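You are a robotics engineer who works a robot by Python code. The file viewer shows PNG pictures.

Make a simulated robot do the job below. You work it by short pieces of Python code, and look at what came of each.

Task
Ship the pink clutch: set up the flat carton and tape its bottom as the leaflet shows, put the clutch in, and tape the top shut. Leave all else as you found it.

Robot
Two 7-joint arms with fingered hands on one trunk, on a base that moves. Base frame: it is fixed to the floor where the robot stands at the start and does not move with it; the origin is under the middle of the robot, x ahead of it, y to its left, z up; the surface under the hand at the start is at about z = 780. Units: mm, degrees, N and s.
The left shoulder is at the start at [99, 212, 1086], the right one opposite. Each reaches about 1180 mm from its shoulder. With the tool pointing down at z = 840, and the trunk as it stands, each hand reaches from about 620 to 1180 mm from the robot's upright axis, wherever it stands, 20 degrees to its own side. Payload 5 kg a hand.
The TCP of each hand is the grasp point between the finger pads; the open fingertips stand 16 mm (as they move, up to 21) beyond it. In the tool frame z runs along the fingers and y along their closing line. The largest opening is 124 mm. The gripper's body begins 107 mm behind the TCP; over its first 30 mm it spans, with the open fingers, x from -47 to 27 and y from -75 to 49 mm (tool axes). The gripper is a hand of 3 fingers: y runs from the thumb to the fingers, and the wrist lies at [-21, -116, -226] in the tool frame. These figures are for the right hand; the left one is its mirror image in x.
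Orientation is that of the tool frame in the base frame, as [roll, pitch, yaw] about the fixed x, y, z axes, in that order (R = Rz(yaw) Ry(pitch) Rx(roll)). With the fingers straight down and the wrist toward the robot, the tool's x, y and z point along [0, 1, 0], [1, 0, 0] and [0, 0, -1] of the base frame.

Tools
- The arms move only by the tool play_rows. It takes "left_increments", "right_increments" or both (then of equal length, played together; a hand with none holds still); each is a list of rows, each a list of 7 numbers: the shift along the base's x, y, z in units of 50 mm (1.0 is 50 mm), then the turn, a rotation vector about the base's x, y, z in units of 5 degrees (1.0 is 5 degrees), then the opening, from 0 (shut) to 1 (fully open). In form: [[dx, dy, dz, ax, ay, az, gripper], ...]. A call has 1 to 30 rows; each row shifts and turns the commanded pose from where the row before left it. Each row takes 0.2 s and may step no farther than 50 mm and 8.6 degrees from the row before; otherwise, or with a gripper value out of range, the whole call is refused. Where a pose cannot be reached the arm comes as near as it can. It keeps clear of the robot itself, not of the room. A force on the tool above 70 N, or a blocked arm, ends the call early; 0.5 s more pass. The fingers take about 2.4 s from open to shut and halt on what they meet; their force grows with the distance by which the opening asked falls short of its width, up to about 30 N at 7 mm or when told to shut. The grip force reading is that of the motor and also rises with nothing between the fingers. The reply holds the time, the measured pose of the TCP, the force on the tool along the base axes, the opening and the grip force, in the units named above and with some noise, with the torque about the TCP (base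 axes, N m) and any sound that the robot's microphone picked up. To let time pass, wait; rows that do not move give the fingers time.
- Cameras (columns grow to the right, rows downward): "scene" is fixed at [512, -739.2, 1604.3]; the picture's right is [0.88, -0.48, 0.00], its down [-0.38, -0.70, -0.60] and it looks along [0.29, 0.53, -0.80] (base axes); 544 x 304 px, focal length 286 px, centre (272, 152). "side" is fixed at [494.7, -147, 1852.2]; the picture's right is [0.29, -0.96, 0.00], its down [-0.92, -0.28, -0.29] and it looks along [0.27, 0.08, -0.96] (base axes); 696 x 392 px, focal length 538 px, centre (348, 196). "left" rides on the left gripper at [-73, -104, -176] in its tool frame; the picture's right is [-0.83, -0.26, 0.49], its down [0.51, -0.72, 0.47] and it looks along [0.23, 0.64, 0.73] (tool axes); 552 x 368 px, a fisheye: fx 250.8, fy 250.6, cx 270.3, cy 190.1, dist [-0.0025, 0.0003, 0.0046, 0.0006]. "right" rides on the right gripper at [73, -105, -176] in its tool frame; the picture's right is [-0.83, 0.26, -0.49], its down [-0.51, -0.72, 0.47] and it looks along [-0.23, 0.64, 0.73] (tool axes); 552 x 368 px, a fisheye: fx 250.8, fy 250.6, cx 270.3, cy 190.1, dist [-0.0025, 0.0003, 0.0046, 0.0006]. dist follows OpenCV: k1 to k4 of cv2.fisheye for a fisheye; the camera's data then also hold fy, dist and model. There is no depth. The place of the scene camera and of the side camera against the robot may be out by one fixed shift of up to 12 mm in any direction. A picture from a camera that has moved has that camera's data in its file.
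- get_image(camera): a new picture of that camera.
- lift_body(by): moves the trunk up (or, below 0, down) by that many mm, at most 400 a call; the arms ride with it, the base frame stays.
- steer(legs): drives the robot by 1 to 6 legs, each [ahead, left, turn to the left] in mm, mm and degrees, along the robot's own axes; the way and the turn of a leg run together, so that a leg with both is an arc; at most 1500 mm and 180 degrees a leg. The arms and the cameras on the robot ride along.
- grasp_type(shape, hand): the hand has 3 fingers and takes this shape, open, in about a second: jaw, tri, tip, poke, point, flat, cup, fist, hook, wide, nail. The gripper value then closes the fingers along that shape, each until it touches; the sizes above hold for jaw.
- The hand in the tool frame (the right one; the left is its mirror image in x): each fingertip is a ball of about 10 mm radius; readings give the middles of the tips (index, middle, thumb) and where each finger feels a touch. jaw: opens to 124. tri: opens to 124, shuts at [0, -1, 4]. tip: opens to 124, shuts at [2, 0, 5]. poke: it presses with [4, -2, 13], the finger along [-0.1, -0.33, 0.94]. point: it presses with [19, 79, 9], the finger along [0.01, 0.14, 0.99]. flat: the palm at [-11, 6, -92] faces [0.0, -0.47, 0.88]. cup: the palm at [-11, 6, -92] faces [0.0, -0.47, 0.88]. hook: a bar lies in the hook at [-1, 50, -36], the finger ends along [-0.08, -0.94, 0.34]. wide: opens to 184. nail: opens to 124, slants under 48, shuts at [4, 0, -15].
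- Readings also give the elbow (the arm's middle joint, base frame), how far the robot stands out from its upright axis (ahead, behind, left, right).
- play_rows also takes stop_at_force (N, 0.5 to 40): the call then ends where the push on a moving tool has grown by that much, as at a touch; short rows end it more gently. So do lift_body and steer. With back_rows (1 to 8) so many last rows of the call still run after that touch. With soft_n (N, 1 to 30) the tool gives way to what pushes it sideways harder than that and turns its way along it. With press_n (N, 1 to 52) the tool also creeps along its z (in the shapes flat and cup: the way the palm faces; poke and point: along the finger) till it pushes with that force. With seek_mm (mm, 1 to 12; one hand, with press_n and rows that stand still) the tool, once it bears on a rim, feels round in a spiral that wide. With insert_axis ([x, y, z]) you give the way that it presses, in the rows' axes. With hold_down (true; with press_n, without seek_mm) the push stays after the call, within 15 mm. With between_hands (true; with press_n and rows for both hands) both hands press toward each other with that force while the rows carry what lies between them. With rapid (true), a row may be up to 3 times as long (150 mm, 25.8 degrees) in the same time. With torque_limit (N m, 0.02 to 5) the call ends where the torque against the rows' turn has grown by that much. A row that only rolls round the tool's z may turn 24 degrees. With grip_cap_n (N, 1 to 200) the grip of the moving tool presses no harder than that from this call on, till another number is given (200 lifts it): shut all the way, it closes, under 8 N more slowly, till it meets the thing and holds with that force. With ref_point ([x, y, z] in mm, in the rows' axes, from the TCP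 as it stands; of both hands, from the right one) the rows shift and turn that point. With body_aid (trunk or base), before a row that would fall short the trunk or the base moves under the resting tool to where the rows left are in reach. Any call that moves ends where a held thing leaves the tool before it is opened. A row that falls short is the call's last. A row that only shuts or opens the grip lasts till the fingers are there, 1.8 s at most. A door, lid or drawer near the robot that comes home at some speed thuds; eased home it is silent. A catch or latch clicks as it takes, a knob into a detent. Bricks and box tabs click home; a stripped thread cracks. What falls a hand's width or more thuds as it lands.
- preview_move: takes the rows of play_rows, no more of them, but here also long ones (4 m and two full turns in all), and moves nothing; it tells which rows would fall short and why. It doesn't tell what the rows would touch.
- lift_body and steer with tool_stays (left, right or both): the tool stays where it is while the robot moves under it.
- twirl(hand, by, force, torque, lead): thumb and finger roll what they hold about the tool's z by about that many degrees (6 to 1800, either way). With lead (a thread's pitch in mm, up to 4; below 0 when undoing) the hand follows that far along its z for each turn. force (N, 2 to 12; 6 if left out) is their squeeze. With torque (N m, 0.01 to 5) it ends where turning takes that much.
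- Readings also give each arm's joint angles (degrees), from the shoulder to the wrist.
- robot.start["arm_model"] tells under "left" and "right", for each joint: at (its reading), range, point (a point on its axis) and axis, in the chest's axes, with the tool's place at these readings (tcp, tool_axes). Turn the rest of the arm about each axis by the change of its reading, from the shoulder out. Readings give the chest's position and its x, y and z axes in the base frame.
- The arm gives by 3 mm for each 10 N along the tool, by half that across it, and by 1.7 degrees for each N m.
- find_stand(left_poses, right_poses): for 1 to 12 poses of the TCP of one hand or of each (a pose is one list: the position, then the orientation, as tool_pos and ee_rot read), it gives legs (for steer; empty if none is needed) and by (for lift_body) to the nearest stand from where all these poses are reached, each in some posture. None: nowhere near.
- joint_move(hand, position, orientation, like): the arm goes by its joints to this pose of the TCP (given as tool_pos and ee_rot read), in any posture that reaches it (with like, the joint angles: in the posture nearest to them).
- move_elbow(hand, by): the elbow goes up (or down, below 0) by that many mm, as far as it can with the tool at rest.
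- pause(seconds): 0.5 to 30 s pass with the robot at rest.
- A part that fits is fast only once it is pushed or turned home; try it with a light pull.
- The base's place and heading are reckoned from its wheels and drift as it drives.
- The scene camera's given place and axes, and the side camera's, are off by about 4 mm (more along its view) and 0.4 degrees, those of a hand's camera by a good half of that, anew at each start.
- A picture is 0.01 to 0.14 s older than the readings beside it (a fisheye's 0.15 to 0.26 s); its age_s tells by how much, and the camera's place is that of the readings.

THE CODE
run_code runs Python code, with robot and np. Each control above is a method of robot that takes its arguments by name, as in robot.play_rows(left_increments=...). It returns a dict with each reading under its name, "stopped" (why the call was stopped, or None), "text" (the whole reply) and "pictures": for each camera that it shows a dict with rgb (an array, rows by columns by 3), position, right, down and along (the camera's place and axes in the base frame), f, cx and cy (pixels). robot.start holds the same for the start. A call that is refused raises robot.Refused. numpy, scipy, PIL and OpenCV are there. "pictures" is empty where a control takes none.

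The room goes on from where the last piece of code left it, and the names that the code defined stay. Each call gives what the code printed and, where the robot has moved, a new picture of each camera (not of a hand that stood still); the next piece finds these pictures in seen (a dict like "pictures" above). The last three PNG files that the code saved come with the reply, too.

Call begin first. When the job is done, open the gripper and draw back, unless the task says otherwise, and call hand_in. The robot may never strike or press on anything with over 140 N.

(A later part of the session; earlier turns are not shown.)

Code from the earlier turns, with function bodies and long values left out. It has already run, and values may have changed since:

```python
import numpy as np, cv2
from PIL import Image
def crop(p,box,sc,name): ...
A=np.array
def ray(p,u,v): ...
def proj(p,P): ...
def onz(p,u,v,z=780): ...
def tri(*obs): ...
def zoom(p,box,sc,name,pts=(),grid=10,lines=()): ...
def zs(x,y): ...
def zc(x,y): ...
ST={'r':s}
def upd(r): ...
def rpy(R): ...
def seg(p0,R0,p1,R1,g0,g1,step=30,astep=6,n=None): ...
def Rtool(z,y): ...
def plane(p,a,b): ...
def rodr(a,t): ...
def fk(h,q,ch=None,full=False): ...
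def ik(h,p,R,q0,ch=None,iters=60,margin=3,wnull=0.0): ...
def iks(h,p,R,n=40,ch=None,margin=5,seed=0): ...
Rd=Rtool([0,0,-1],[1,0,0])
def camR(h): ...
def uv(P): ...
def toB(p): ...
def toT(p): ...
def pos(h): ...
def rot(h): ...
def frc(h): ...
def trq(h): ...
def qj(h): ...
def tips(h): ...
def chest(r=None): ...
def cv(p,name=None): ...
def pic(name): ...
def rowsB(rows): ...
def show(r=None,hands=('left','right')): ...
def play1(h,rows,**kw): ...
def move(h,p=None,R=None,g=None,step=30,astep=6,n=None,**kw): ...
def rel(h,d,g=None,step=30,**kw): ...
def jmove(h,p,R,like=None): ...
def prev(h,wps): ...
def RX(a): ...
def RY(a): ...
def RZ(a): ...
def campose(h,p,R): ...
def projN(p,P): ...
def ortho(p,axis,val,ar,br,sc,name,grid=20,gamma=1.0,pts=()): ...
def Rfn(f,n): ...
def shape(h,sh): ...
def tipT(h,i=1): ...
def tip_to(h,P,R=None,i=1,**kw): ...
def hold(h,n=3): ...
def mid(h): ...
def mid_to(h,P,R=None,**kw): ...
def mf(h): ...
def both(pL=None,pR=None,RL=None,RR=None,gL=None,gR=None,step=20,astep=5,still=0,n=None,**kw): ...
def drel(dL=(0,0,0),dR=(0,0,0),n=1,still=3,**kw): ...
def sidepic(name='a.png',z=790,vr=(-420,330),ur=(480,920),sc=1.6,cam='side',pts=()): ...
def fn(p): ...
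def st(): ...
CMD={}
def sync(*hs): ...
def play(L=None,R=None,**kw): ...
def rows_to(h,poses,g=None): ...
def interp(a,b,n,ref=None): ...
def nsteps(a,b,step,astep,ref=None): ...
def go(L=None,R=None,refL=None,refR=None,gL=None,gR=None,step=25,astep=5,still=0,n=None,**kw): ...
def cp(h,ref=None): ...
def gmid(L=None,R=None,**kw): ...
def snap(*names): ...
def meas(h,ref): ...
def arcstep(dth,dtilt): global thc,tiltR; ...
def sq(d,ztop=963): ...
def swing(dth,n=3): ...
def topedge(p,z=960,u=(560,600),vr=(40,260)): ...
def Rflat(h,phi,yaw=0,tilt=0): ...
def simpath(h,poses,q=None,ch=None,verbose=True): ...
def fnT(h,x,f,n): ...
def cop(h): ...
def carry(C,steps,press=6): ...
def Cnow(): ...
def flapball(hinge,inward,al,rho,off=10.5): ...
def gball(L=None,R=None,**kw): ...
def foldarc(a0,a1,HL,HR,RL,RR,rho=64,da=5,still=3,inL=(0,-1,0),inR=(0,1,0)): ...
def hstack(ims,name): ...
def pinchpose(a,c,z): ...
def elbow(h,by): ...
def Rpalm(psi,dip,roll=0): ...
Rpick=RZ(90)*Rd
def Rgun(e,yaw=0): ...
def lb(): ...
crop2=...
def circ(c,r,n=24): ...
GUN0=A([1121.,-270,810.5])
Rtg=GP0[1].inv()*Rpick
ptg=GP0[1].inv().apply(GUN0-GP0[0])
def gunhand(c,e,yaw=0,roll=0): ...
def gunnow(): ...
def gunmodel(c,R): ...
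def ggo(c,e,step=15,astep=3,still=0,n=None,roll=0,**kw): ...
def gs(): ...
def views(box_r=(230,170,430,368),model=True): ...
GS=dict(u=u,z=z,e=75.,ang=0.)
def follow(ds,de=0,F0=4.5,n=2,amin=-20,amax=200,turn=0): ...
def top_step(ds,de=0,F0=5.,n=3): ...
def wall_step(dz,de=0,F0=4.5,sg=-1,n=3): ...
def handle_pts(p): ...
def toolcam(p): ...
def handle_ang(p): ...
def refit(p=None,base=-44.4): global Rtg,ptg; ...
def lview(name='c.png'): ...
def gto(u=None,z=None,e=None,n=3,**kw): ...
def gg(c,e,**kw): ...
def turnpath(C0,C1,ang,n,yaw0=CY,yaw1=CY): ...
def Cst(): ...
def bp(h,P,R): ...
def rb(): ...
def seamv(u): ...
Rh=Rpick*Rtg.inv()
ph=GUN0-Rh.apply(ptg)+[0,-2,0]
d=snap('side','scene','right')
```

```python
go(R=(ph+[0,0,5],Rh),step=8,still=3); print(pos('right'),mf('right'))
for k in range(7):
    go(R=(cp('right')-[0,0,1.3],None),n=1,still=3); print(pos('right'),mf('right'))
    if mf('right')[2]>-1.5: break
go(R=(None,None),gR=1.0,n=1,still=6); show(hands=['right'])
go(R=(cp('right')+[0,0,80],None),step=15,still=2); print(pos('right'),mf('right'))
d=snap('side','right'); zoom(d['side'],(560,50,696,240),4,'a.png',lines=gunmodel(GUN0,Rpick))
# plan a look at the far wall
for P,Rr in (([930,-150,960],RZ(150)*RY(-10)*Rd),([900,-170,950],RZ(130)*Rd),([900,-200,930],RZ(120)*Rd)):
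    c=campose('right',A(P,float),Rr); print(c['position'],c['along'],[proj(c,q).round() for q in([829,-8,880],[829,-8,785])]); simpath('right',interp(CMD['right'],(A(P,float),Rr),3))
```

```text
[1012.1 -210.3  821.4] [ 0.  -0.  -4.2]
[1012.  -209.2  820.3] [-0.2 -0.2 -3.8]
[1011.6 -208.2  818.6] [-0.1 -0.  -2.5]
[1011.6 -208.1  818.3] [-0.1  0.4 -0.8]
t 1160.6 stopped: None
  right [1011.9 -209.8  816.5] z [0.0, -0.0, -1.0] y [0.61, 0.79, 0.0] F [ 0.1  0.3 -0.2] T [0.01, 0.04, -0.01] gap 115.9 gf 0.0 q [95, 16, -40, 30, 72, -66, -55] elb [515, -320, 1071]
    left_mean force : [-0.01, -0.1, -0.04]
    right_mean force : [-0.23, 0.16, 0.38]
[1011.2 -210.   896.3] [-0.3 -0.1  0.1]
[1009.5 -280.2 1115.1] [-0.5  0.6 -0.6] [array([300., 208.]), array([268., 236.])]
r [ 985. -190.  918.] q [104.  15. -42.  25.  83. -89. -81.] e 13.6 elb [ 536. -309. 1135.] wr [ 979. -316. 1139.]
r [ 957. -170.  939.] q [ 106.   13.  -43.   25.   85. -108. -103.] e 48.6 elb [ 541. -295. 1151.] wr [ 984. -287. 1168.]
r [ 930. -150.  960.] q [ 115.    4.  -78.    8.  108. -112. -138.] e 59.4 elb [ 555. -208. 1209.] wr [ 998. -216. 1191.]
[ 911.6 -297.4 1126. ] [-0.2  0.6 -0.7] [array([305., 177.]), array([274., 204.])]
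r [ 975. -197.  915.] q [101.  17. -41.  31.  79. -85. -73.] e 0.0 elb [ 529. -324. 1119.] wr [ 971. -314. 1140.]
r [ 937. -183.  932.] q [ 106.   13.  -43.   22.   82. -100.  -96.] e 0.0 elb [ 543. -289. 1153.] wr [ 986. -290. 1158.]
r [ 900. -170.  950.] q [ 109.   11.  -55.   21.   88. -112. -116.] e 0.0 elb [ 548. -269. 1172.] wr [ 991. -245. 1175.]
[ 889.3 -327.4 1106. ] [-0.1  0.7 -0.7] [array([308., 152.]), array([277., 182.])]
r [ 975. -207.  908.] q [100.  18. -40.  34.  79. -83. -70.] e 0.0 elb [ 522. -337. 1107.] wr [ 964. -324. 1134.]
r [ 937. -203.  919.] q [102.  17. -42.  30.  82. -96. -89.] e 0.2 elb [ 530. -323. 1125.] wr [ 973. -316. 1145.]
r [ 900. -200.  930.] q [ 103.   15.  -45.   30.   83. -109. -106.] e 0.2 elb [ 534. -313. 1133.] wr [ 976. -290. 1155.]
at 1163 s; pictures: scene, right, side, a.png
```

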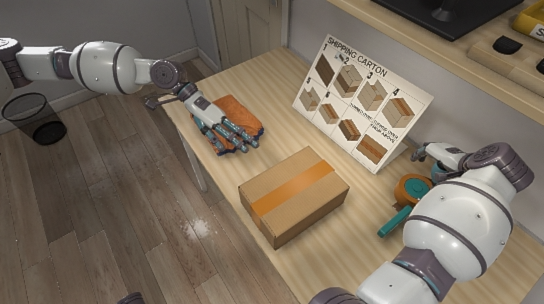

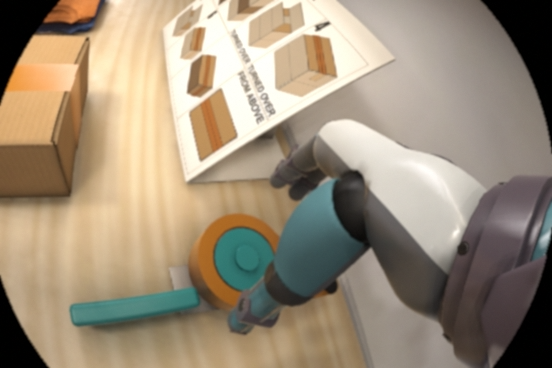

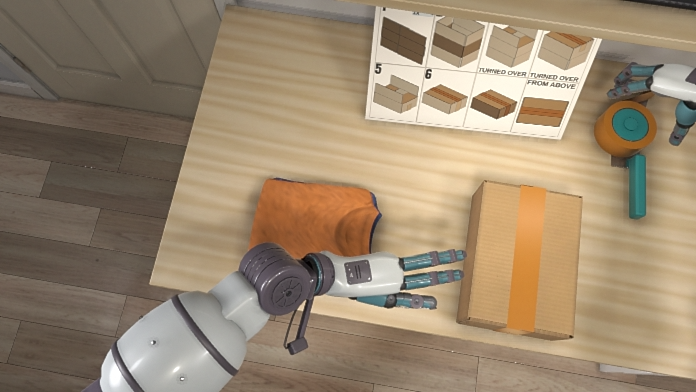

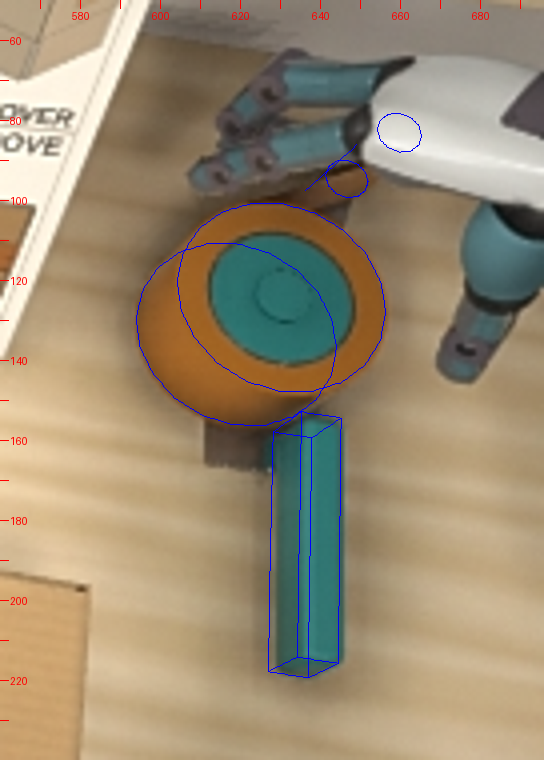

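```python
p0=d['right']
Pv=A([1015,-250,905.]); Rv=RZ(85)*Rd
o=simpath('right',interp(CMD['right'],(Pv,Rv),3))
if max(e for q,e in o)>1:
    Pv=A([990,-260,905.]); o=simpath('right',interp(CMD['right'],(Pv,Rv),3))
if max(e for q,e in o)<1:
    go(R=(Pv,Rv),step=15,astep=4,still=3); show(hands=['right'])
p1=pic('right')
hstack([ortho(p,'u',830,(-115,100),(765,900),3.2,None,gamma=0.75) for p in(p0,p1)],'a.png')
zoom(p1,(0,0,300,300),3.2,'b.png',grid=0)
```

```text
r [1013. -223.  900.] q [104.  14. -40.  21.  76. -76. -68.] e 0.1 elb [ 537. -306. 1140.] wr [ 979. -336. 1125.]
r [1014. -237.  902.] q [103.  17. -42.  25.  80. -82. -75.] e 20.0 elb [ 531. -325. 1132.] wr [ 974. -346. 1130.]
r [1015. -250.  905.] q [104.  18. -44.  25.  82. -88. -85.] e 41.1 elb [ 531. -331. 1137.] wr [ 973. -356. 1137.]
r [1005. -227.  900.] q [101.  17. -40.  28.  76. -77. -64.] e 0.0 elb [ 528. -327. 1120.] wr [ 971. -339. 1125.]
r [ 997. -243.  902.] q [110.  11. -40.   5.  78. -81. -86.] e 4.0 elb [ 549. -277. 1188.] wr [ 980. -359. 1129.]
r [ 990. -260.  905.] q [110.  12. -42.   5.  79. -89. -95.] e 26.6 elb [ 548. -284. 1190.] wr [ 979. -372. 1134.]
at 1165 s; pictures: a.png, b.png
```

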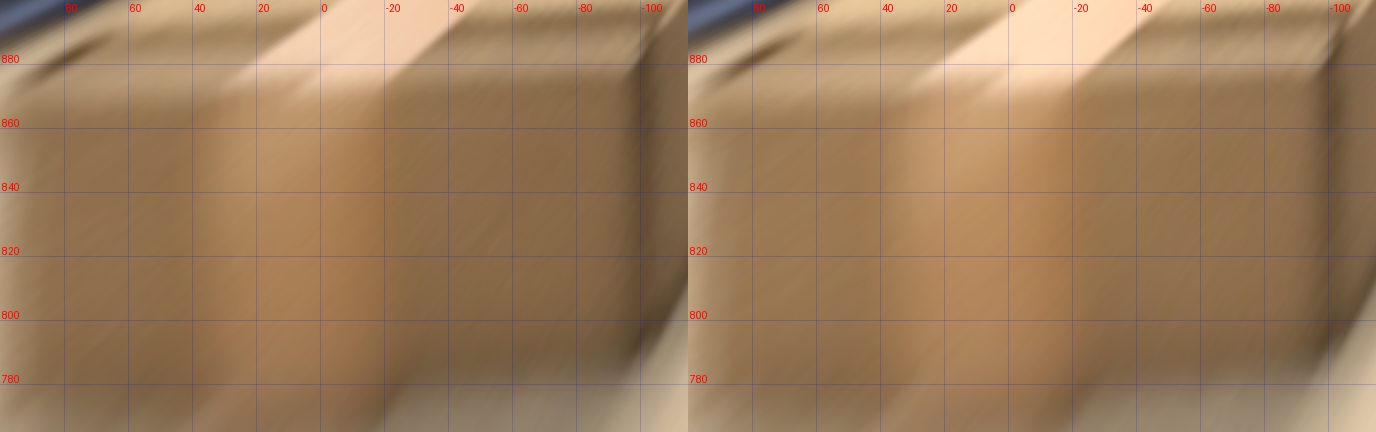

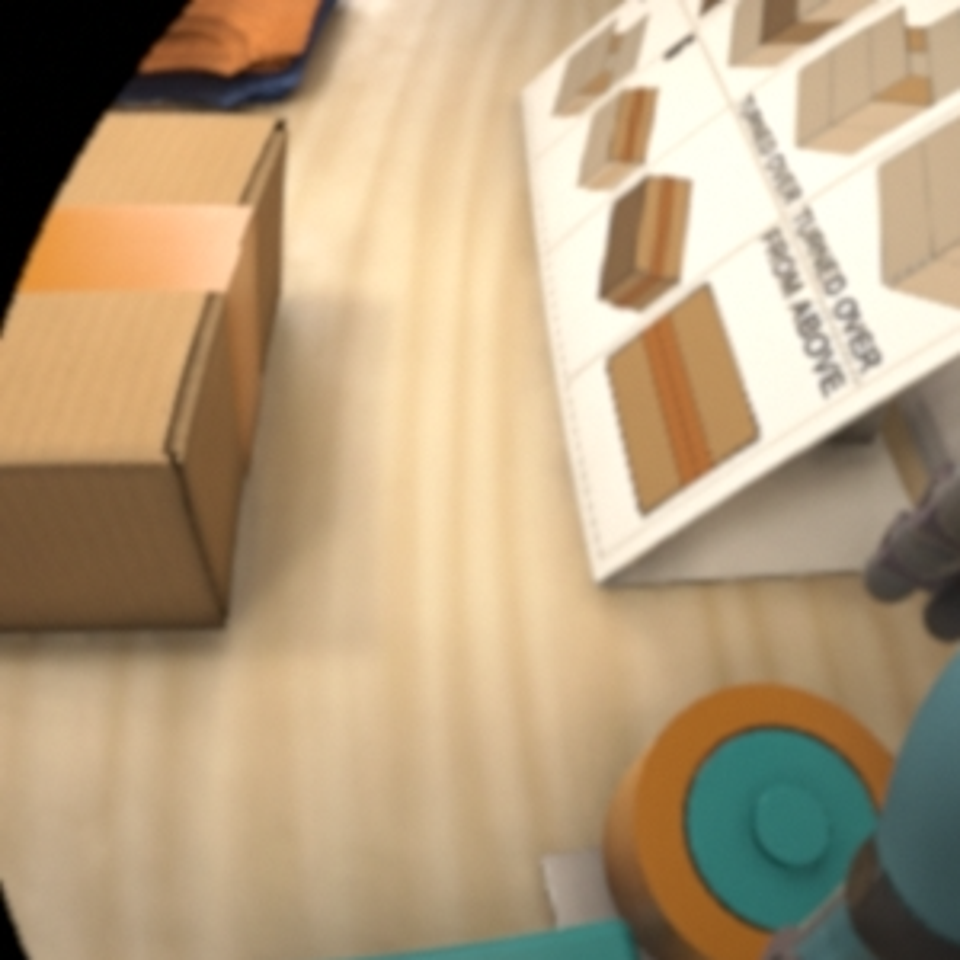

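```python
go(R=([900,-300,980],RZ(45)*Rd),step=25,astep=4)
gball(L=([600,260,1010],Rpalm(40,25)),step=25,astep=4)
go(R=([640,-400,1000],RZ(30)*Rd),step=25,astep=4,still=2)
shape('left','jaw'); sync()
upd(robot.pause(seconds=5)); show()
d=snap('side','scene','left','right')
s0=robot.start['pictures']
im=Image.new('RGB',(1392,784+0))
im.paste(Image.fromarray(s0['side']['rgb']),(0,0)); im.paste(Image.fromarray(d['side']['rgb']),(696,0))
im.paste(Image.fromarray(s0['scene']['rgb']).resize((696,389)),(0,392)); im.paste(Image.fromarray(d['scene']['rgb']).resize((696,389)),(696,392)); im.save('a.png')
Image.blend(Image.fromarray(s0['side']['rgb']),Image.fromarray(d['side']['rgb']),0.5).resize((1392,784),Image.BICUBIC).save('b.png')
hstack([ortho(d['side'],'z',885,(-130,110),(540,860),2.6,None),crop2(d['scene'],(220,120,380,270),5)],'c.png')
```

```text
t 1180.2 stopped: None
  left [502.2 350.7 982.8] z [0.03, -0.04, -1.0] y [0.64, -0.77, 0.05] F [-0.7 -0.1  0. ] T [0.01, 0.02, 0.01] gap 121.5 gf 0.0 q [73, 98, -52, 132, 102, -43, -20] elb [64, 689, 1269]
  right [ 639.8 -398.3  999.2] z [0.0, 0.0, -1.0] y [0.86, 0.5, 0.0] F [0.9 0.8 0.4] T [0.01, 0.01, 0.0] gap 115.9 gf 0.1 q [56, 77, -21, 117, 82, -65, 2] elb [161, -674, 1138]
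    left_mean force : [-0.06, -0.1, -0.01]
    right_mean force : [-0.02, 0.06, -0.13]
at 1181 s; pictures: scene, right, left, side, a.png, b.png, c.png
```

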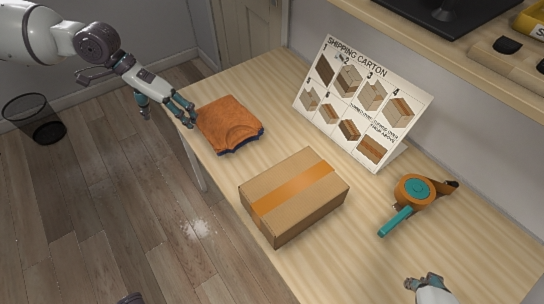

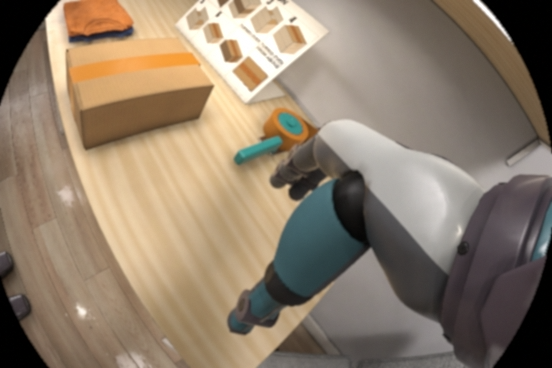

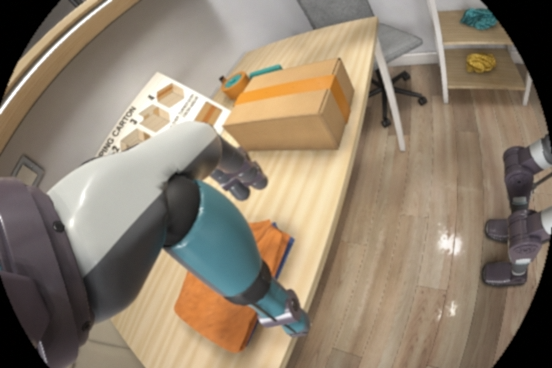

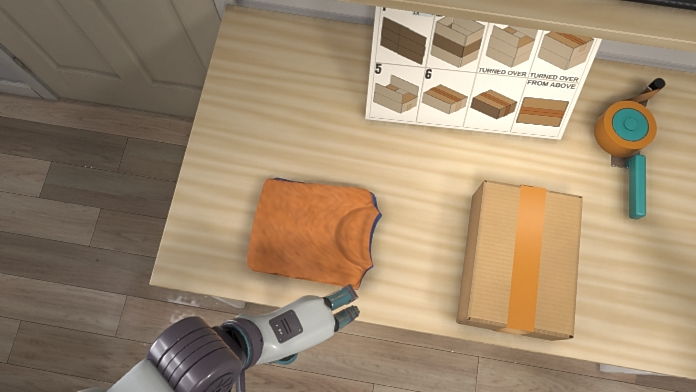

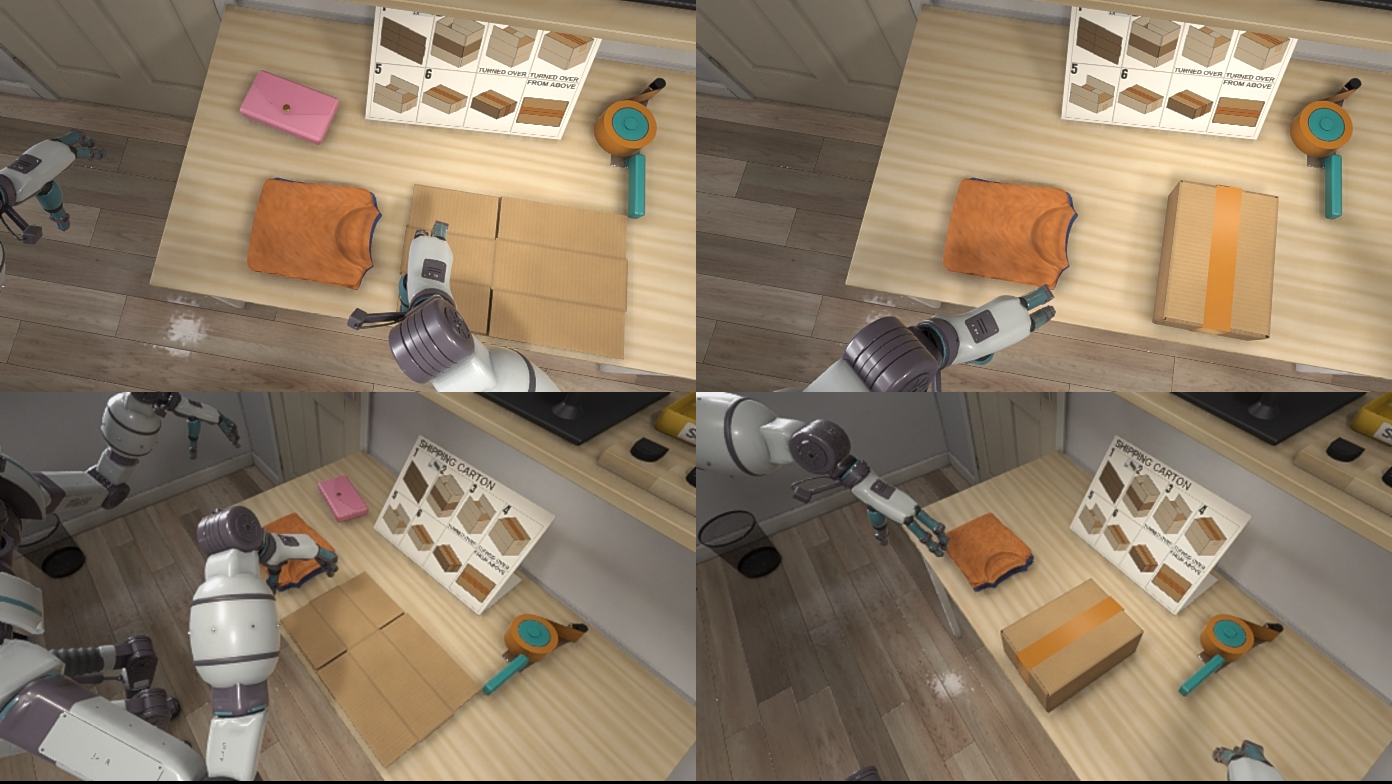

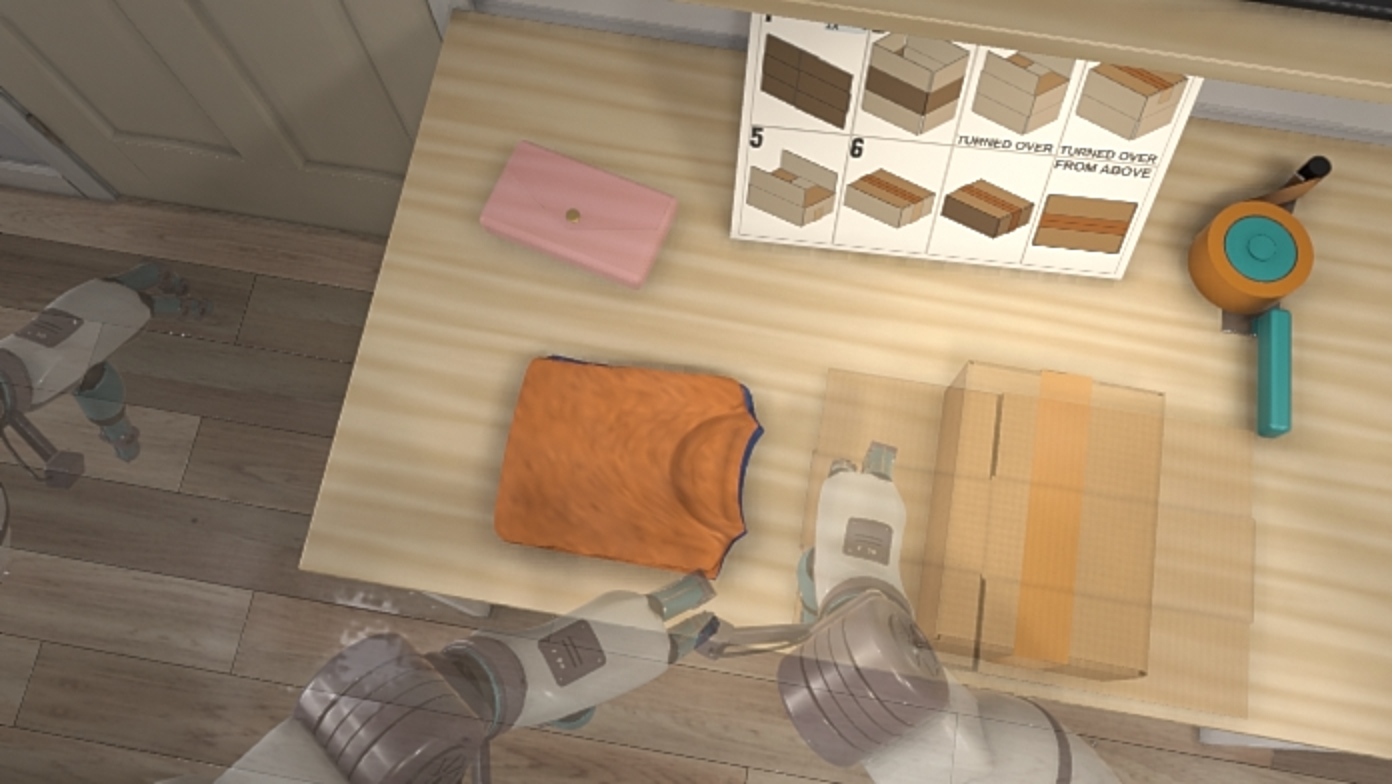

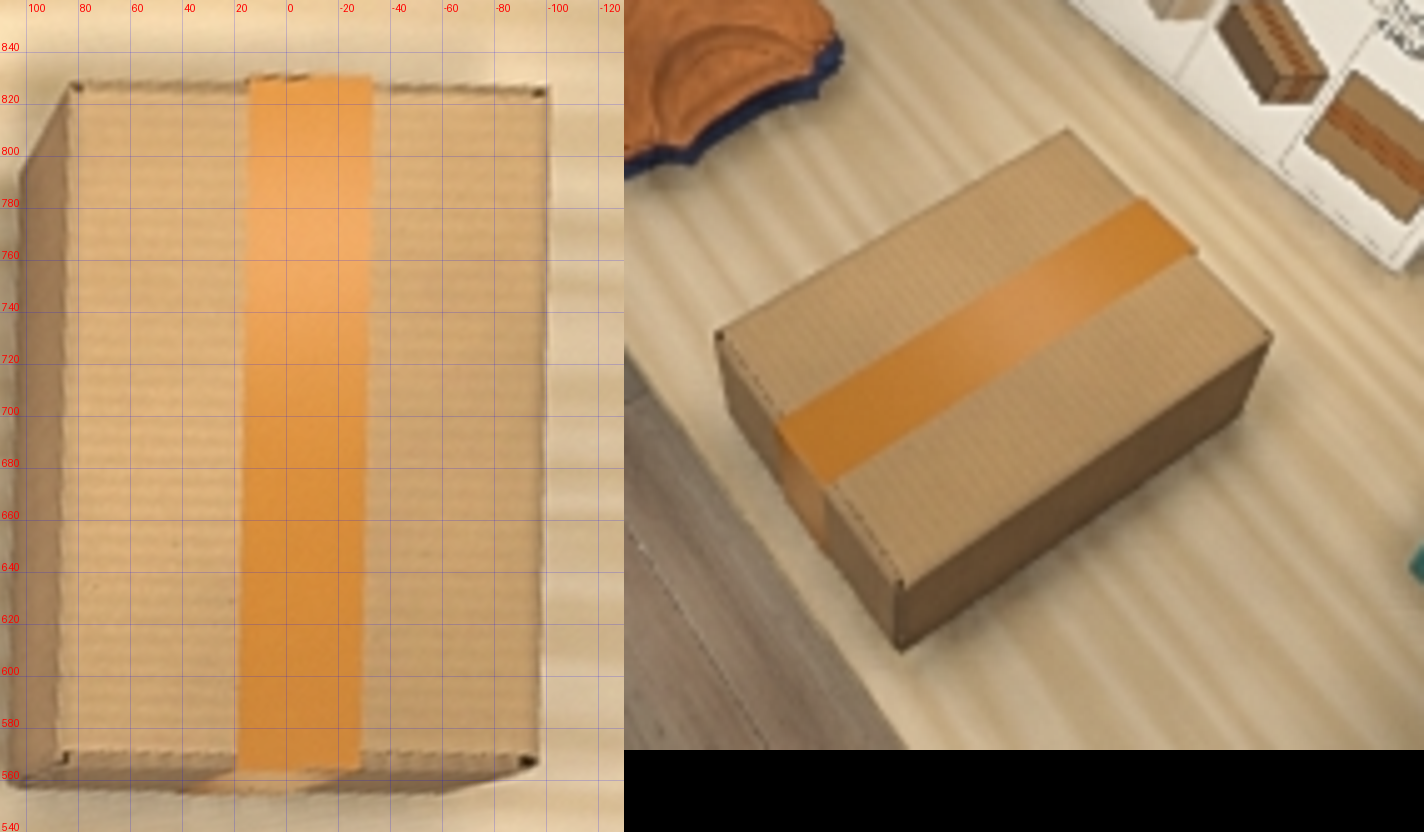

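Request:
hand_in()

```text
Handed in.
```

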